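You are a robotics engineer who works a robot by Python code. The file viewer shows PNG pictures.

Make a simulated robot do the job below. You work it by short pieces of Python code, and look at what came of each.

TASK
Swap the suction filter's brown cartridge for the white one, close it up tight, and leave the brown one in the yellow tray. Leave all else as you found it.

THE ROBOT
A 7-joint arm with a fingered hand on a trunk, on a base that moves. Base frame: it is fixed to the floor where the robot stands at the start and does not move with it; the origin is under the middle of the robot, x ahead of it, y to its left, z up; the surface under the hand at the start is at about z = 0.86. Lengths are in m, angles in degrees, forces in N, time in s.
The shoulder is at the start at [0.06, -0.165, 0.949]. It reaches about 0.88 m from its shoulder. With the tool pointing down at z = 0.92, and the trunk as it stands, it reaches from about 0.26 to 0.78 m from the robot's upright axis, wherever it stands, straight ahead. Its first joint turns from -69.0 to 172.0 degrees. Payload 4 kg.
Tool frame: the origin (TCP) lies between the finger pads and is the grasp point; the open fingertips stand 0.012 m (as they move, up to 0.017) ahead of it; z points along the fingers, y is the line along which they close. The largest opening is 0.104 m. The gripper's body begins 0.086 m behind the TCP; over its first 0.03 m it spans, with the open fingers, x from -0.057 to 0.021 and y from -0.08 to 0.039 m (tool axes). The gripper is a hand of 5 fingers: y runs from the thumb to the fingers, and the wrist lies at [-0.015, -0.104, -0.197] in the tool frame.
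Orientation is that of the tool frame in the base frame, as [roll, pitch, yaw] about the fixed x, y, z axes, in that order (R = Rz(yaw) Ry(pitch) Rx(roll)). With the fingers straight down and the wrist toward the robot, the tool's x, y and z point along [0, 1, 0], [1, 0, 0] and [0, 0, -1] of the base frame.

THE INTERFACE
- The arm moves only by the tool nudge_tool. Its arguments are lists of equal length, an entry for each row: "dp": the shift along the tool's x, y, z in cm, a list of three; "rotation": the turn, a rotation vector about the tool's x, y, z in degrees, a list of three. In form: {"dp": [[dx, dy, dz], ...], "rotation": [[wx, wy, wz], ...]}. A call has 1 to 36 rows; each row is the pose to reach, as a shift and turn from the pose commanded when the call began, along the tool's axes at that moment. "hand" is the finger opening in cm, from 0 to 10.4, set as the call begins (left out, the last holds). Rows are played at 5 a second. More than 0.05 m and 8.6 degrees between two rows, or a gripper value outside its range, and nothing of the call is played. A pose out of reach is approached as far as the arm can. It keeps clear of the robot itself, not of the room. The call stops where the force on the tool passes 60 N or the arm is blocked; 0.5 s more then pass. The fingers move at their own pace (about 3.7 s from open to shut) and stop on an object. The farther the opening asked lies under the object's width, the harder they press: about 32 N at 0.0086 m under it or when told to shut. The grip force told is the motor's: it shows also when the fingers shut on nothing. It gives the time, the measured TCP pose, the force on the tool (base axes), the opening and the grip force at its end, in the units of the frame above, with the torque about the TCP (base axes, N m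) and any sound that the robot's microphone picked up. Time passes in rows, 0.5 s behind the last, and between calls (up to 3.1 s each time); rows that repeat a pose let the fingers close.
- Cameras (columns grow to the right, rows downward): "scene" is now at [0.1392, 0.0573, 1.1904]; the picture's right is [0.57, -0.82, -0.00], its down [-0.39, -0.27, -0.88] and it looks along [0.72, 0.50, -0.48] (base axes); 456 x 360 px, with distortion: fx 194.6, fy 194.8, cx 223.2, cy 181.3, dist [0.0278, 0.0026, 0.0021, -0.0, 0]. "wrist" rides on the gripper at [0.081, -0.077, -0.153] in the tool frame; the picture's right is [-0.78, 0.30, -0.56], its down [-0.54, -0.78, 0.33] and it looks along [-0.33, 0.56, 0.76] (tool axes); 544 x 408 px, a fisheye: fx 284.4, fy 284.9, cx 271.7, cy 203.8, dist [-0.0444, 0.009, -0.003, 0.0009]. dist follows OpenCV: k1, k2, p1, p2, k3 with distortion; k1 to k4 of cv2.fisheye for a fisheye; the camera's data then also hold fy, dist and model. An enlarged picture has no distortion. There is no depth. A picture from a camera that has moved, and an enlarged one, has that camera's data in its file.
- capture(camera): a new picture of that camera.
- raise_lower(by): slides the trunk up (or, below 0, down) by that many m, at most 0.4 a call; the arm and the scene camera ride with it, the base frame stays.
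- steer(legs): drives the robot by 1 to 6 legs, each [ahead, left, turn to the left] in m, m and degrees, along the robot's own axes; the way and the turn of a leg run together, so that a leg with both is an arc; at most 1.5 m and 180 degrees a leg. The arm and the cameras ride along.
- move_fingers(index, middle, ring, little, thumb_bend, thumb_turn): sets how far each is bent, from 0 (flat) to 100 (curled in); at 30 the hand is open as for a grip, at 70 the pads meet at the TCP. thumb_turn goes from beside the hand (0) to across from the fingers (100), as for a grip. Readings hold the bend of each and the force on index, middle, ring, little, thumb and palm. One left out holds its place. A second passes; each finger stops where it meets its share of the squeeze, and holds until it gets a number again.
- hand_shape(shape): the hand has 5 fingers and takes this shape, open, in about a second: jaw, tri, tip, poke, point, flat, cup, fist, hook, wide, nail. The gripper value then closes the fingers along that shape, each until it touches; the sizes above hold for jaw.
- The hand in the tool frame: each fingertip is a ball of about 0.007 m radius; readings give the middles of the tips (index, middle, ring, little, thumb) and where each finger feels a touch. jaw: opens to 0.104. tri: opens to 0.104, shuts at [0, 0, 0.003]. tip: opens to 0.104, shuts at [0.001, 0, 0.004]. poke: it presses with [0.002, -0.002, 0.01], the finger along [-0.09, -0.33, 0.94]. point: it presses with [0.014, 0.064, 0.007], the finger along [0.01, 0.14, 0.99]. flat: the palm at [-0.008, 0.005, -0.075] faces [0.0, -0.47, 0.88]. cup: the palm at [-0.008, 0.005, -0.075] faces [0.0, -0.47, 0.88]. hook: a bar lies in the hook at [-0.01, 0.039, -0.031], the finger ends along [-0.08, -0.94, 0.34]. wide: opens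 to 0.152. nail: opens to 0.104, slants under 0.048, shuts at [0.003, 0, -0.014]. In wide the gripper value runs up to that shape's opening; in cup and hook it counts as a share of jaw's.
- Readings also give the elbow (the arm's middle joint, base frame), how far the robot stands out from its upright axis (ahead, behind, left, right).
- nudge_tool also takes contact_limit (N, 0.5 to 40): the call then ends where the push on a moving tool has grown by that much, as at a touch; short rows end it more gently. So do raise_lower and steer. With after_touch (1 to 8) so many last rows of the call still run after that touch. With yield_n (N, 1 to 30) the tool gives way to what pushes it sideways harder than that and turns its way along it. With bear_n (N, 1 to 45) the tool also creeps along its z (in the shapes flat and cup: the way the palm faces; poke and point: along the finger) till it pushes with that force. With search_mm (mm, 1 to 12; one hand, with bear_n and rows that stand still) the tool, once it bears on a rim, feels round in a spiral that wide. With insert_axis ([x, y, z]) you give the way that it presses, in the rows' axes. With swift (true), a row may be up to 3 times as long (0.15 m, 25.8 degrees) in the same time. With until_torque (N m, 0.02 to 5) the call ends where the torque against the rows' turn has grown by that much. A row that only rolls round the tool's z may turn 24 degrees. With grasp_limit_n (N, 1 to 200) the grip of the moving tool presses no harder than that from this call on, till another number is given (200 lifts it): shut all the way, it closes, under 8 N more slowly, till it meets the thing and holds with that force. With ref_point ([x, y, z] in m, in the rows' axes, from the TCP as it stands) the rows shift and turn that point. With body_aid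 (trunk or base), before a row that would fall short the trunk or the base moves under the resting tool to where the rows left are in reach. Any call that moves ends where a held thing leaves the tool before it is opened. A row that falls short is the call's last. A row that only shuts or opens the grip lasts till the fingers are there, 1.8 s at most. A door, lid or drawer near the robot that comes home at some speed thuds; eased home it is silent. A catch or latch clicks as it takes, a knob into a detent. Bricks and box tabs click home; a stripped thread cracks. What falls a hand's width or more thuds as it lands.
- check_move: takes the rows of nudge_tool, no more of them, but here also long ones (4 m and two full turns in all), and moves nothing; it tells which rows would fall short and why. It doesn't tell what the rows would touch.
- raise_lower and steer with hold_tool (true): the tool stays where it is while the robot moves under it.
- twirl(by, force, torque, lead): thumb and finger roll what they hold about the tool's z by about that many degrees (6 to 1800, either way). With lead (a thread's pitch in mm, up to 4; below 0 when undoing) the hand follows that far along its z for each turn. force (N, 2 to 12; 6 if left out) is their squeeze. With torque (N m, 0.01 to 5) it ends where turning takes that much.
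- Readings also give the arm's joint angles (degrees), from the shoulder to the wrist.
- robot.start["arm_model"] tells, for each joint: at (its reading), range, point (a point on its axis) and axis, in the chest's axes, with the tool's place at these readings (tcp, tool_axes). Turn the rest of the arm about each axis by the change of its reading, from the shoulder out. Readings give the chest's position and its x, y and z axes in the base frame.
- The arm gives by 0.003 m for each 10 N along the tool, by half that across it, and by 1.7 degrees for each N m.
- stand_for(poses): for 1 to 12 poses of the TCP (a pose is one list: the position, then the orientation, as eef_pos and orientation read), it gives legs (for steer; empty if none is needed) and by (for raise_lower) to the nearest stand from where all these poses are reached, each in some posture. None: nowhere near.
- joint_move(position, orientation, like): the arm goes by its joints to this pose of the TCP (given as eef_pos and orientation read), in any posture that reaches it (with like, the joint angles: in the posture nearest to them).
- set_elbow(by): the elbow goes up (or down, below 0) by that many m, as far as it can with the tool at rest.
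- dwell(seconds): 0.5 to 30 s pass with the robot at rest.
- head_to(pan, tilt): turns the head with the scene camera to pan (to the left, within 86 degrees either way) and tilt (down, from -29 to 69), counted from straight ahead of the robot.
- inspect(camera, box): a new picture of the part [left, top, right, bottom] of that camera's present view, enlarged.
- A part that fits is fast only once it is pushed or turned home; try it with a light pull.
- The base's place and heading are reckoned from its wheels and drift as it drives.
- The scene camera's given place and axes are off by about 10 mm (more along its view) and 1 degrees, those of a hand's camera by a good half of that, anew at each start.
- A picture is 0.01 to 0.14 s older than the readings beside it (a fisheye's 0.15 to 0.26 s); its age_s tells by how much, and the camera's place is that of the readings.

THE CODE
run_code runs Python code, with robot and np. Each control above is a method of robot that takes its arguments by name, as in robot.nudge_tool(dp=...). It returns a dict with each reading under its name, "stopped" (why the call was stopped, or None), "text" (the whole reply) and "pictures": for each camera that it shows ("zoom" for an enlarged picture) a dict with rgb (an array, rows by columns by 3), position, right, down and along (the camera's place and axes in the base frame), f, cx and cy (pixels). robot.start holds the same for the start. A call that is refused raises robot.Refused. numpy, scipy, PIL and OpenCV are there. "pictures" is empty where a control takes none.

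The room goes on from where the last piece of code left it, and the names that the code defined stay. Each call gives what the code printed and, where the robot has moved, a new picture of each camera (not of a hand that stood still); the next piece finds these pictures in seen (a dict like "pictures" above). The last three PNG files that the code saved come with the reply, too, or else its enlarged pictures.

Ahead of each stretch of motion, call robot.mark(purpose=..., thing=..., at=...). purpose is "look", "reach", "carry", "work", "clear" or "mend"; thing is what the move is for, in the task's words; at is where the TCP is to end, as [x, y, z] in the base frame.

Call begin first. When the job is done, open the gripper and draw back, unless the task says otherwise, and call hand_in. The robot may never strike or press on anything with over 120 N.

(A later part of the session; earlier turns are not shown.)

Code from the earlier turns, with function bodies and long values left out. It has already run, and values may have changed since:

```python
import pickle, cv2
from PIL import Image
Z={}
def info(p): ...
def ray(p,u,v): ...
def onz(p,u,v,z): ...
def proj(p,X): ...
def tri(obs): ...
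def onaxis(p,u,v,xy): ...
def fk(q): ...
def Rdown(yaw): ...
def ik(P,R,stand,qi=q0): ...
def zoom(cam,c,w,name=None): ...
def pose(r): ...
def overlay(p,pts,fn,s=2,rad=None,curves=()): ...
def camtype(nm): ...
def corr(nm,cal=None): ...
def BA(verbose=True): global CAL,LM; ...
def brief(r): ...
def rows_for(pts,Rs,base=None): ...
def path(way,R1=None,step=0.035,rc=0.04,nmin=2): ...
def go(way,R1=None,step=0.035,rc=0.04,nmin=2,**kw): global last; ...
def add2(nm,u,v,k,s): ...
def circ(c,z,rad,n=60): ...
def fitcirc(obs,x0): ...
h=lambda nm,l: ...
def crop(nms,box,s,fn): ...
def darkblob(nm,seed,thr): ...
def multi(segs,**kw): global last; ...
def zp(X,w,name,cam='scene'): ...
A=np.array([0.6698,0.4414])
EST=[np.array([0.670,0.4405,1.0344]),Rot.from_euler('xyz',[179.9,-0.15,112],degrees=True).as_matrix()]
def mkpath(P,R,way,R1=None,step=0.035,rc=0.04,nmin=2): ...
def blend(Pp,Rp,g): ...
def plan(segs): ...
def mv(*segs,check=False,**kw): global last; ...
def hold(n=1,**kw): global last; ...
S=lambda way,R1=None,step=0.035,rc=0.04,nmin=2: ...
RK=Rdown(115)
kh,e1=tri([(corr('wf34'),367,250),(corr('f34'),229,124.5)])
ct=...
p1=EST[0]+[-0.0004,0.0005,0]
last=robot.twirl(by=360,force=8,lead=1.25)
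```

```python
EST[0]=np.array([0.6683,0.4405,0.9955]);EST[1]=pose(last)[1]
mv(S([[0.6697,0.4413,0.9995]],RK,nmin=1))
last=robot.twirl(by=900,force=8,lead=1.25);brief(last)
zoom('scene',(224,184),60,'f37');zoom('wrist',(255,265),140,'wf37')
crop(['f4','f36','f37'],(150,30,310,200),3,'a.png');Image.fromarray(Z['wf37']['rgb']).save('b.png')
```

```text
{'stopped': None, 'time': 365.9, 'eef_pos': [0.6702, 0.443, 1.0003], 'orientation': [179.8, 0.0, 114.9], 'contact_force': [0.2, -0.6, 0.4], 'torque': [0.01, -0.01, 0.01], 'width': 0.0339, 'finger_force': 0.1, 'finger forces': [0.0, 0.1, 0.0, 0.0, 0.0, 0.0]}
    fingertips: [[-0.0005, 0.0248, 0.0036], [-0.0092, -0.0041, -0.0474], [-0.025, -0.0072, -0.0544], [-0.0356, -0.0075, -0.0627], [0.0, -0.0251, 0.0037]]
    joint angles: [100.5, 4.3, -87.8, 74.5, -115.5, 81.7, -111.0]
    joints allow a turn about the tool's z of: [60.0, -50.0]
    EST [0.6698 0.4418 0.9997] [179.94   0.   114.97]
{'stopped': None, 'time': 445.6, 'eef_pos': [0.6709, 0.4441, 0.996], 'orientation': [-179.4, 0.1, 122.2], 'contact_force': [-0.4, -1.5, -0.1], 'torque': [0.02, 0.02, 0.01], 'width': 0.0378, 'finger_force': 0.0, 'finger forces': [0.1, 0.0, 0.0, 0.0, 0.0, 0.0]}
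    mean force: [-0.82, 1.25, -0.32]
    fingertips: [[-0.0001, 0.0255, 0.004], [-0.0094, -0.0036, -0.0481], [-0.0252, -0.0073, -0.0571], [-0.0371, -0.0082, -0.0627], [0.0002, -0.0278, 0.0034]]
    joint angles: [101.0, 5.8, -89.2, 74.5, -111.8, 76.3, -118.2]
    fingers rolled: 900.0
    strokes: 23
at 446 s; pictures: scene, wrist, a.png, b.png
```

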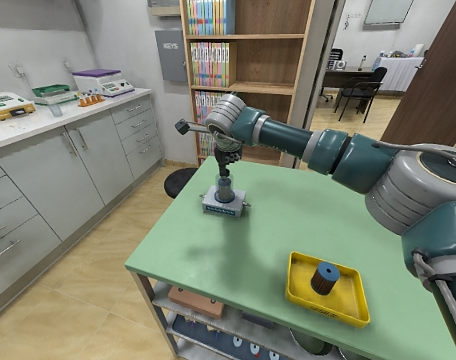

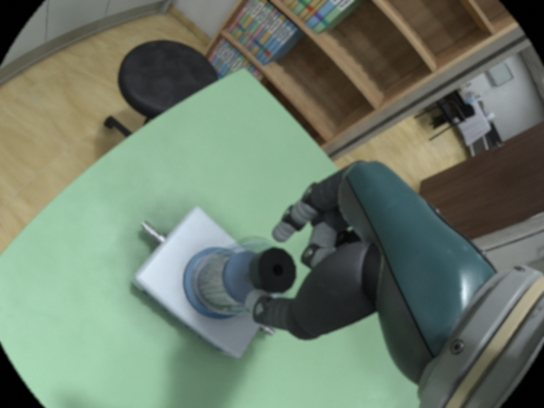

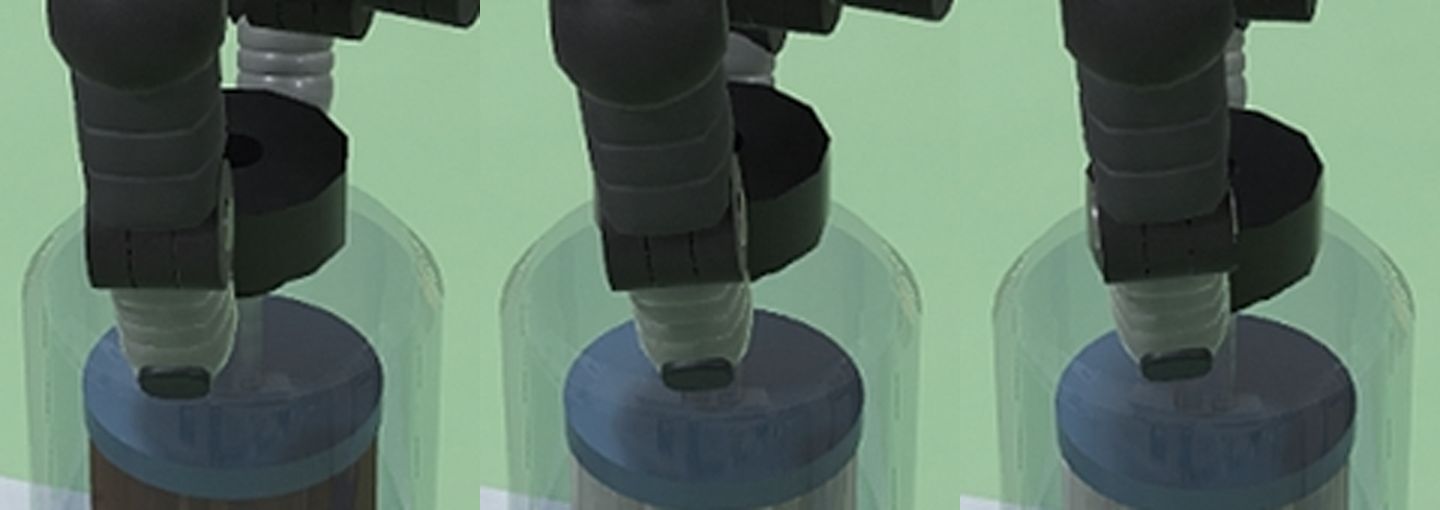

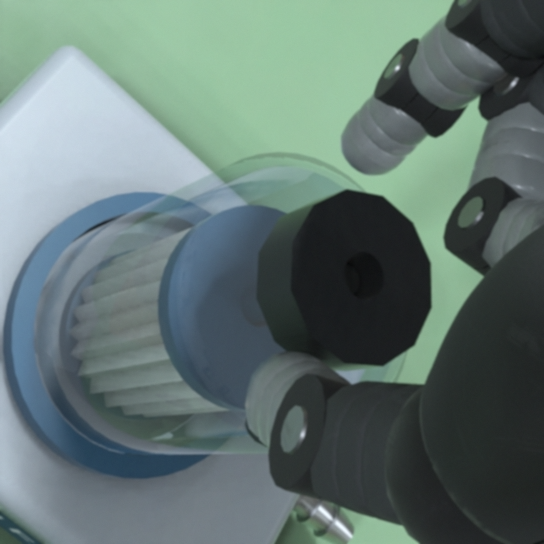

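```python
print(last['text'])
def shift(a,b,box,m=14):
    ga=cv2.cvtColor(Z[a]['rgb'],cv2.COLOR_RGB2GRAY);gb=cv2.cvtColor(Z[b]['rgb'],cv2.COLOR_RGB2GRAY);s=4
    ga=cv2.resize(ga,None,fx=s,fy=s,interpolation=cv2.INTER_CUBIC);gb=cv2.resize(gb,None,fx=s,fy=s,interpolation=cv2.INTER_CUBIC)
    l,tp,r_,b_=box;T=ga[tp*s:b_*s,l*s:r_*s];l0=max(l-m,0);t0=max(tp-m,0)
    res=cv2.matchTemplate(gb[t0*s:(b_+m)*s,l0*s:(r_+m)*s],T,cv2.TM_CCOEFF_NORMED);_,mx,_,loc=cv2.minMaxLoc(res)
    return (loc[0]/s+l0-l,loc[1]/s+t0-tp,round(mx,2))
for k in ['f5','f7','f8','f36','f37']:
    print(k,'bg',shift('f4',k,(6,6,75,100)),'bL',shift('f4',k,(32,250,90,285)),'bR',shift('f4',k,(365,315,436,350)),'ring',shift('f4',k,(146,285,310,330)),'knob',shift('f4',k,(235,55,272,125)))
Image.fromarray(np.hstack([Z['f4']['rgb'],Z['f36']['rgb'],Z['f37']['rgb']])).save('a.png')
crop(['wf4','wf37'],(240,150,440,380),3,'b.png')
```

```text
time: 445.6
eef_pos: [0.6709, 0.4441, 0.996]
orientation: [-179.4, 0.1, 122.2]
contact_force: [-0.4, -1.5, -0.1]
mean force: [-0.82, 1.25, -0.32]
torque: [0.02, 0.02, 0.01]
width: 0.0378
finger_force: 0.0
shape: tip
bend: [54.0, 93.0, 96.0, 97.0, 55.0, 100.0]
finger forces: [0.1, 0.0, 0.0, 0.0, 0.0, 0.0]
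fingertips: [[-0.0001, 0.0255, 0.004], [-0.0094, -0.0036, -0.0481], [-0.0252, -0.0073, -0.0571], [-0.0371, -0.0082, -0.0627], [0.0002, -0.0278, 0.0034]]
joint angles: [101.0, 5.8, -89.2, 74.5, -111.8, 76.3, -118.2]
elbow: [0.5775, 0.0536, 1.1662]
trunk travel left (down, up): [-0.596, 0.314]
robot x, y, heading: [0.1433, 0.0759, 22.1]
stands out: [0.677, 0.24, 0.24, 0.243]
chest position: [0.1476, 0.074, 1.1007]
chest axes: [[0.925, 0.3799, -0.0033], [-0.3799, 0.925, 0.0007], [0.0033, 0.0006, 1.0]]
head pan, tilt: [15.0, 36.1]
fingers rolled: 900.0
strokes: 23
f5 bg (0.0, 0.0, 1.0) bL (0.0, 0.0, 1.0) bR (0.0, 0.0, 1.0) ring (0.0, 0.0, 1.0) knob (0.25, -2.25, 0.95)
f7 bg (-0.25, 0.0, 1.0) bL (-0.5, 0.0, 0.99) bR (-0.5, 0.0, 0.83) ring (-0.5, 0.0, 1.0) knob (14.0, -8.25, 0.75)
f8 bg (-0.25, 0.0, 1.0) bL (-0.5, 0.0, 0.99) bR (-0.5, 0.0, 0.82) ring (-0.75, 0.0, 1.0) knob (11.75, -14.0, 0.71)
f36 bg (0.5, 2.0, 0.99) bL (0.25, 3.25, 0.99) bR (-0.25, 3.25, 0.99) ring (0.0, 3.25, 0.99) knob (0.25, -2.75, 0.93)
f37 bg (0.25, 2.0, 0.99) bL (2.5, 7.75, 0.96) bR (5.0, 2.75, 0.96) ring (4.25, 5.75, 0.99) knob (4.75, 6.25, 0.92)
at 446 s; pictures: a.png, b.png
```

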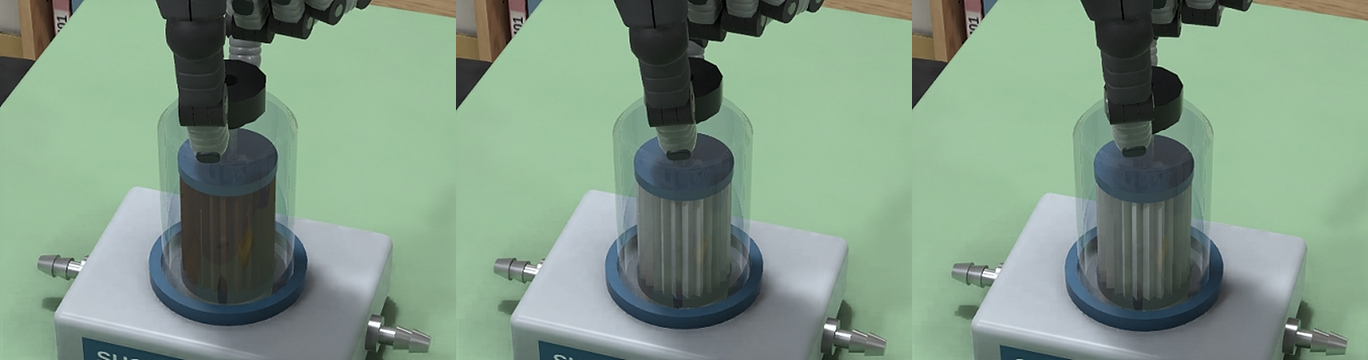

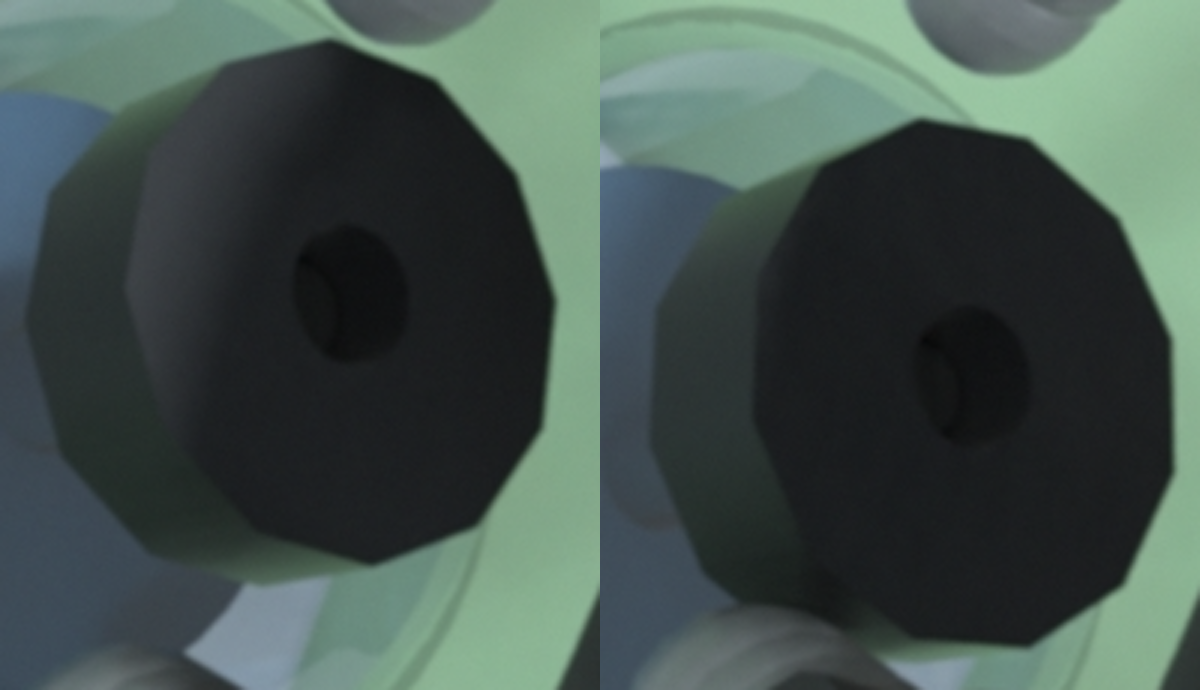

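```python
P,R=pose(last)
kh,e1=tri([(corr('wf37'),364,275.5),(corr('f37'),233.2,86.2)]);print(kh,e1,R.T@(kh-P))
EST[0],EST[1]=P,R
tg=np.array([kh[0],kh[1],0.9962])+R[:,1]*0.0005
robot.mark(purpose="work", thing="suction filter's knob", at=tg.tolist())
mv(S([tg],Rdown(128),nmin=2))
hold(3,hand=0,grasp_limit_n=25)
zoom('scene',(224,184),60,'f38');zoom('wrist',(255,265),140,'wf38')
```

```text
[0.6714 0.4401 0.9972] [array([ 3.9, -0.6]), array([-1.2,  1.1])] [-0.0037 -0.0017 -0.0012]
{'stopped': None, 'time': 446.6, 'eef_pos': [0.6719, 0.4398, 0.9958], 'orientation': [-179.9, -0.2, 128.3], 'contact_force': [1.2, -0.6, 0.3], 'torque': [-0.01, 0.03, 0.01], 'width': 0.0378, 'finger_force': 0.1, 'finger forces': [0.1, 0.0, 0.0, 0.1, 0.0, 0.0]}
    fingertips: [[-0.0001, 0.0255, 0.004], [-0.0094, -0.0036, -0.0481], [-0.0253, -0.007, -0.0553], [-0.0361, -0.008, -0.0617], [0.0002, -0.0278, 0.0034]]
    joint angles: [100.3, 8.1, -88.4, 76.2, -110.8, 73.2, -124.1]
    joints allow a turn about the tool's z of: [80.0, -30.0]
    EST [0.6718 0.4402 0.9961] [-179.9699   -0.0599  128.09  ]
{'stopped': None, 'time': 448.2, 'eef_pos': [0.6725, 0.4388, 0.9969], 'orientation': [-179.8, -0.2, 128.2], 'contact_force': [0.8, -2.7, 0.5], 'torque': [-0.01, 0.0, 0.06], 'width': 0.024, 'finger_force': 13.8, 'finger forces': [13.2, 0.1, 0.2, 0.0, 13.9, 0.0]}
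    mean force: [0.33, -0.36, 0.18]
    fingertips: [[-0.0001, 0.0186, 0.0041], [-0.0088, -0.0036, -0.0567], [-0.025, -0.0058, -0.0627], [-0.0354, -0.0074, -0.0692], [0.0, -0.0223, 0.0031]]
    touch: [[0.0008, 0.0143, 0.0037], -, -, -, [0.0011, -0.0179, 0.0032]]
    joint angles: [100.4, 8.1, -88.4, 76.2, -110.8, 73.3, -124.1]
    joints allow a turn about the tool's z of: [80.0, -30.0]
    EST [0.672  0.4398 0.9963] [-179.9189   -0.1019  128.1231]
at 448 s; pictures: scene, wrist, 202_zoom.png, 203_zoom.png
```

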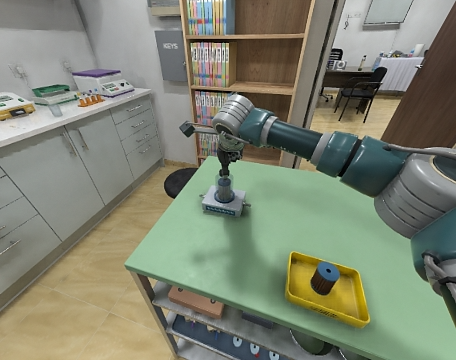

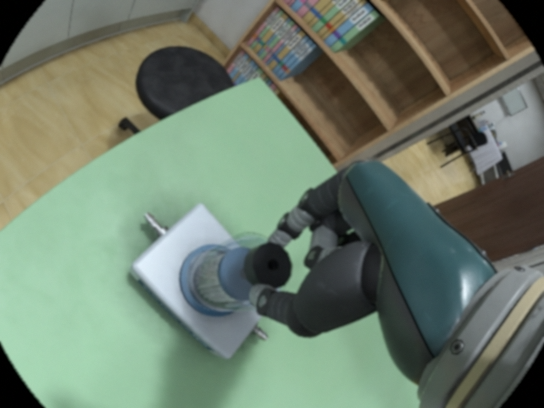

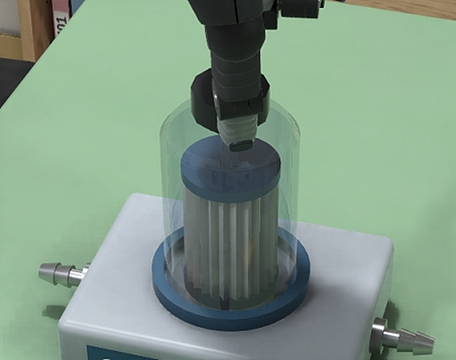

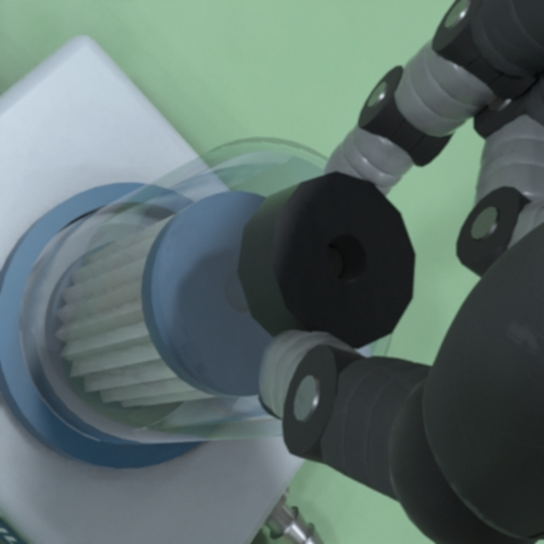

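```python
P,R=pose(last)
d=R.T@(onz(corr('wf38'),347,256,P[2]+0.003)-P);print(d)
N=12
dp=[[float(d[0]*100*0.8),0,0]]*N
ro=[[0,0,2.5*(i+1)] for i in range(N)]
last=robot.nudge_tool(dp=dp,rotation=ro,until_torque=0.25);brief(last)
zoom('scene',(224,184),60,'f39');zoom('wrist',(255,265),140,'wf39')
for k in ['f38','f39']:
    print(k,'bg',shift('f4',k,(6,6,75,100)),'bL',shift('f4',k,(32,250,90,285),25),'bR',shift('f4',k,(365,315,436,350),25),'ring',shift('f4',k,(146,285,310,330)))
```

```text
[ 0.0026 -0.0014 -0.003 ]
{'stopped': 'stopped in row 9: the torque grew by the amount asked; the commanded pose is now the measured one', 'time': 451.7, 'eef_pos': [0.6715, 0.441, 0.997], 'orientation': [-179.7, -0.3, 108.3], 'contact_force': [1.5, -1.3, 0.5], 'torque': [0.0, -0.02, 0.36], 'width': 0.0211, 'finger_force': 24.8, 'finger forces': [23.5, 0.1, 0.1, 0.0, 22.7, 0.0]}
    fingertips: [[-0.0004, 0.0175, 0.004], [-0.0077, -0.0035, -0.0588], [-0.0266, -0.0036, -0.066], [-0.0368, -0.0048, -0.0715], [-0.0006, -0.0216, 0.0033]]
    touch: [[-0.0005, 0.0137, 0.0035], -, -, -, [-0.0002, -0.0158, 0.0029]]
    joint angles: [102.4, 2.8, -91.0, 73.0, -113.8, 83.1, -104.1]
    joints allow a turn about the tool's z of: [60.0, -50.0]
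    stopped in row 9: the torque grew by the amount asked; the commanded pose is now the measured one
f38 bg (-0.25, 1.75, 1.0) bL (1.5, 7.75, 0.96) bR (4.0, 2.75, 0.93) ring (3.0, 5.5, 0.99)
f39 bg (0.75, 1.5, 0.99) bL (2.75, 7.75, 0.96) bR (5.25, 2.75, 0.97) ring (4.25, 5.75, 0.99)
at 452 s; pictures: scene, wrist, 206_zoom.png, 207_zoom.png
```

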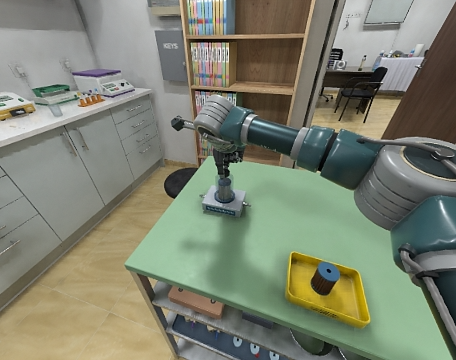

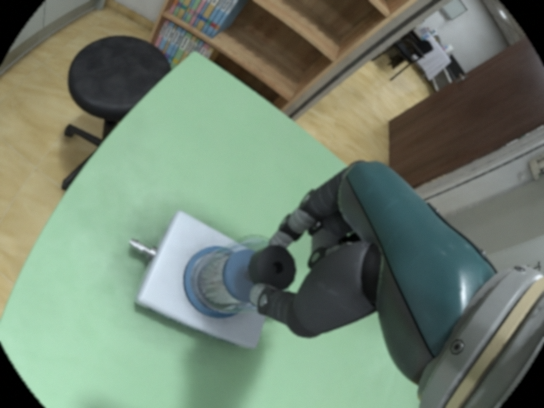

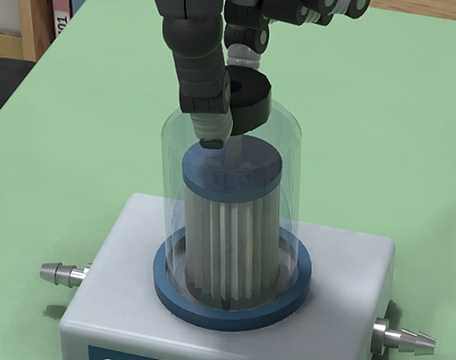

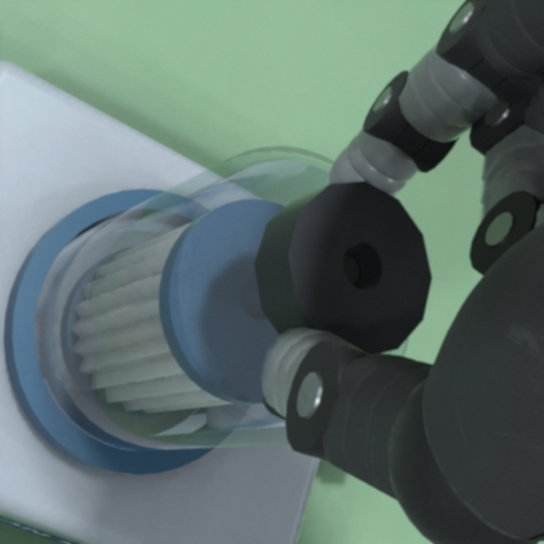

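```python
ims=[]
for k,c in [('wf4',(352,250)),('wf37',(360,277)),('wf38',(343,260)),('wf39',(359,268))]:
    im=Z[k]['rgb'][c[1]-100:c[1]+100,c[0]-100:c[0]+100].astype(np.float32)/255
    ims.append(cv2.resize((np.clip(im**0.6*1.3,0,1)*255).astype(np.uint8),None,fx=3,fy=3,interpolation=cv2.INTER_CUBIC))
Image.fromarray(np.vstack([np.hstack(ims[:2]),np.hstack(ims[2:])])).save('a.png')
crop(['f4','f39'],(190,45,300,155),6,'b.png')
print('knob',shift('f4','f39',(235,55,272,125)),'bowl edge',shift('f4','f39',(268,90,305,180)))
```

```text
knob (4.75, 6.25, 0.95) bowl edge (4.25, 6.75, 0.99)
at 452 s; pictures: a.png, b.png
```

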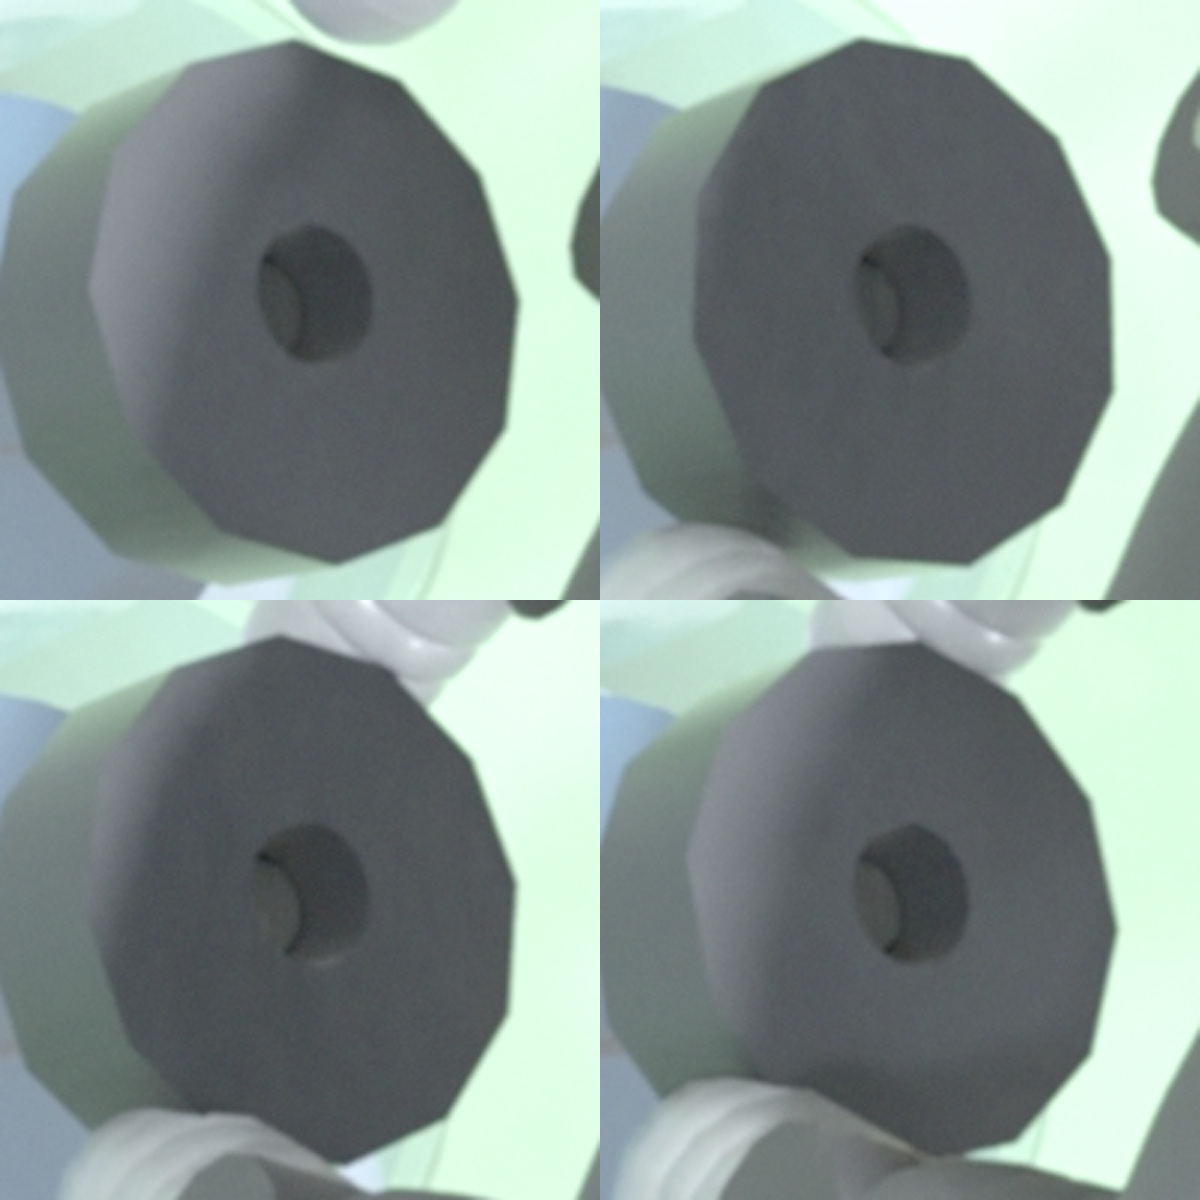

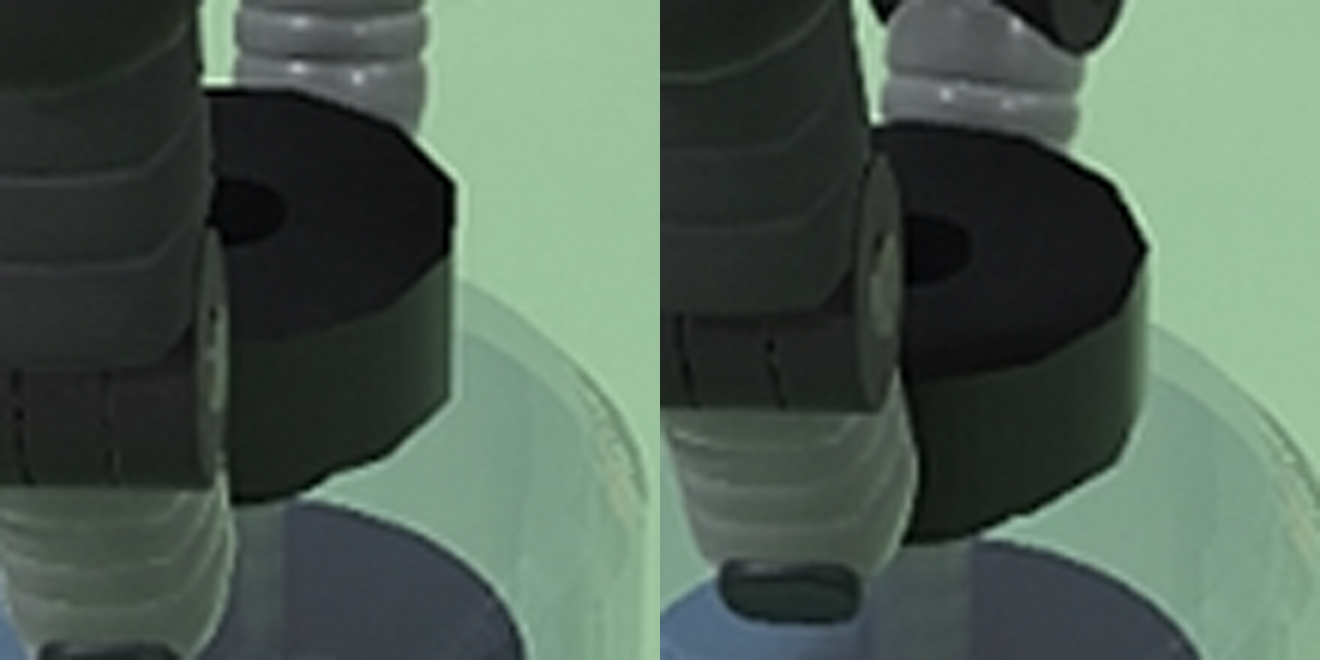

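```python
EST[0],EST[1]=pose(last)
robot.mark(purpose="clear", thing="suction filter's knob", at=[0.67,0.30,1.11])
hold(1,hand=4.8,grasp_limit_n=200)
mv(S([[EST[0][0],EST[0][1],1.09],[0.67,0.30,1.11]],step=0.03,rc=0.05),hand=9.5)
zoom('scene',(224,192),76,'f40');zoom('scene',(328,285),120,'t40');zp([*A,0.94],160,'wf40',cam='wrist')
Image.fromarray(np.hstack([Z['f2']['rgb'],Z['f40']['rgb']])).resize((1368,540),Image.BICUBIC).save('a.png');Image.fromarray(Z['t40']['rgb']).save('b.png');Image.fromarray(Z['wf40']['rgb']).save('c.png')
```

```text
{'stopped': None, 'time': 453.4, 'eef_pos': [0.6714, 0.4411, 0.9975], 'orientation': [-179.9, -0.5, 107.7], 'contact_force': [-0.2, -0.4, 0.2], 'torque': [0.0, -0.03, -0.01], 'width': 0.0488, 'finger_force': 0.0, 'finger forces': [0.0, 0.1, 0.1, 0.0, 0.0, 0.0]}
    mean force: [0.42, 0.18, -0.45]
    fingertips: [[0.0001, 0.0315, 0.0045], [-0.0089, -0.004, -0.0467], [-0.0258, -0.0066, -0.0567], [-0.0371, -0.0098, -0.063], [-0.0004, -0.0322, 0.0026]]
    joint angles: [102.4, 2.5, -91.0, 72.7, -113.8, 83.4, -103.7]
    joints allow a turn about the tool's z of: [60.0, -50.0]
    EST [0.6715 0.441  0.9971] [-179.7602   -0.3598  108.1199]
{'stopped': None, 'time': 455.9, 'eef_pos': [0.6686, 0.2996, 1.1106], 'orientation': [-180.0, -0.5, 107.8], 'contact_force': [-0.5, 0.2, 0.4], 'torque': [-0.02, -0.02, -0.02], 'width': 0.0935, 'finger_force': 0.0, 'finger forces': [0.0, 0.1, 0.0, 0.0, 0.0, 0.1]}
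    fingertips: [[-0.0005, 0.0535, 0.0039], [-0.0089, -0.004, -0.0467], [-0.0258, -0.0066, -0.0567], [-0.0374, -0.0085, -0.0614], [0.0003, -0.0552, 0.0036]]
    joint angles: [112.4, 24.0, -83.6, 93.1, -104.2, 93.4, -107.9]
    joints allow a turn about the tool's z of: [100.0, -50.0]
    EST [0.6693 0.2998 1.1103] [-179.8802   -0.4297  107.9599]
at 456 s; pictures: scene, wrist, a.png, b.png, c.png
```

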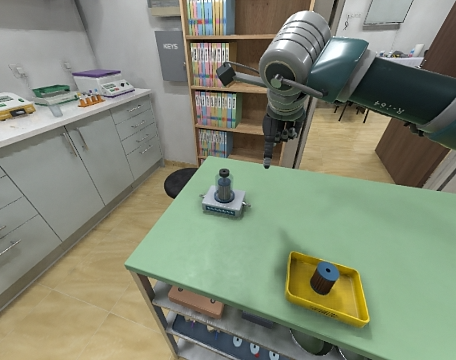

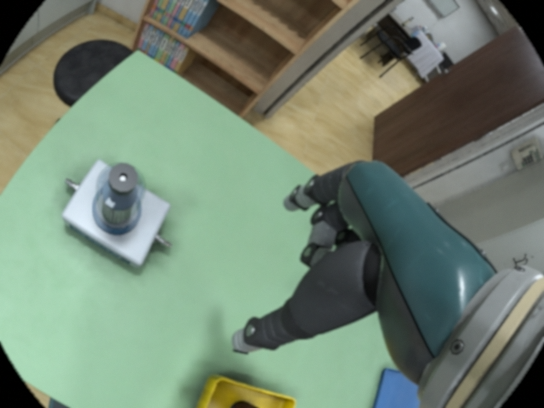

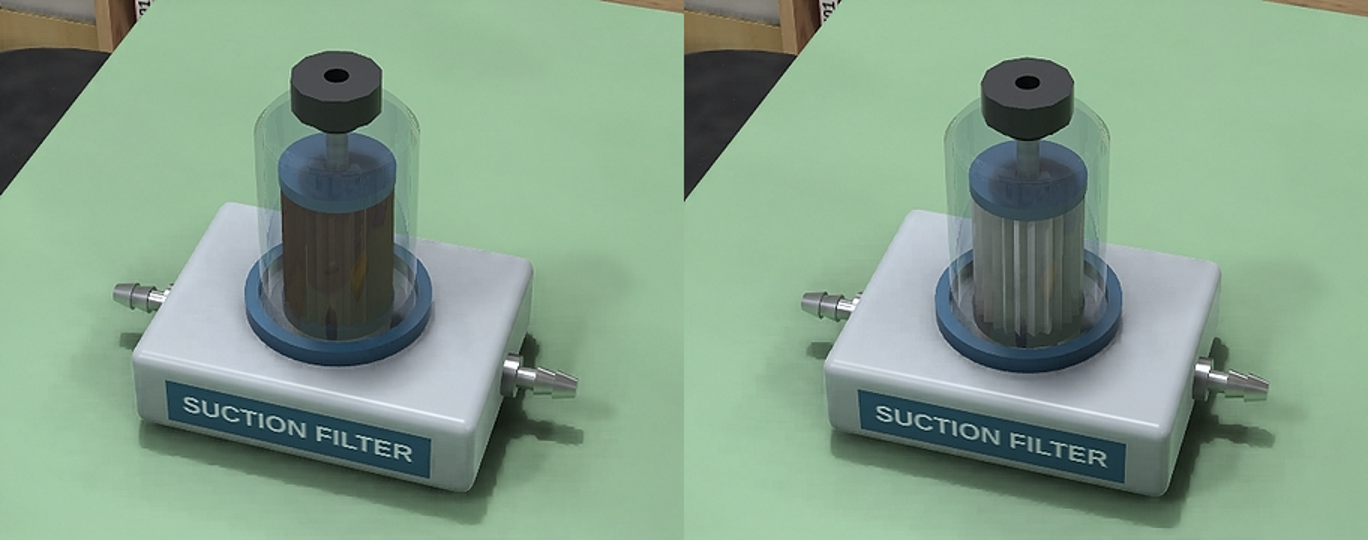

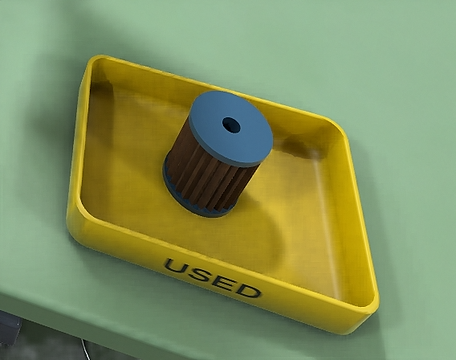

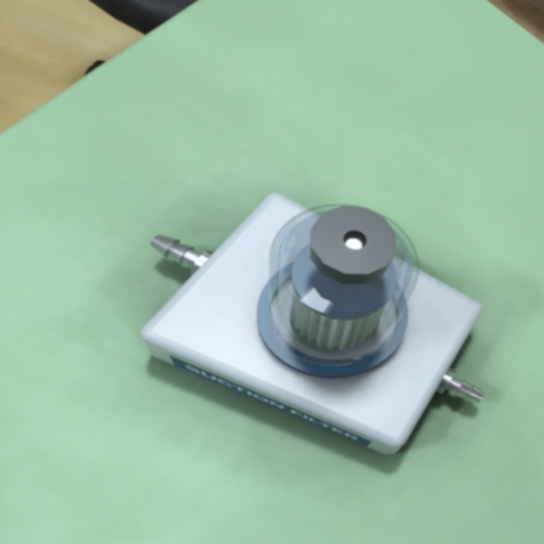

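Request:
hand_in()

```text
Handed in.
```

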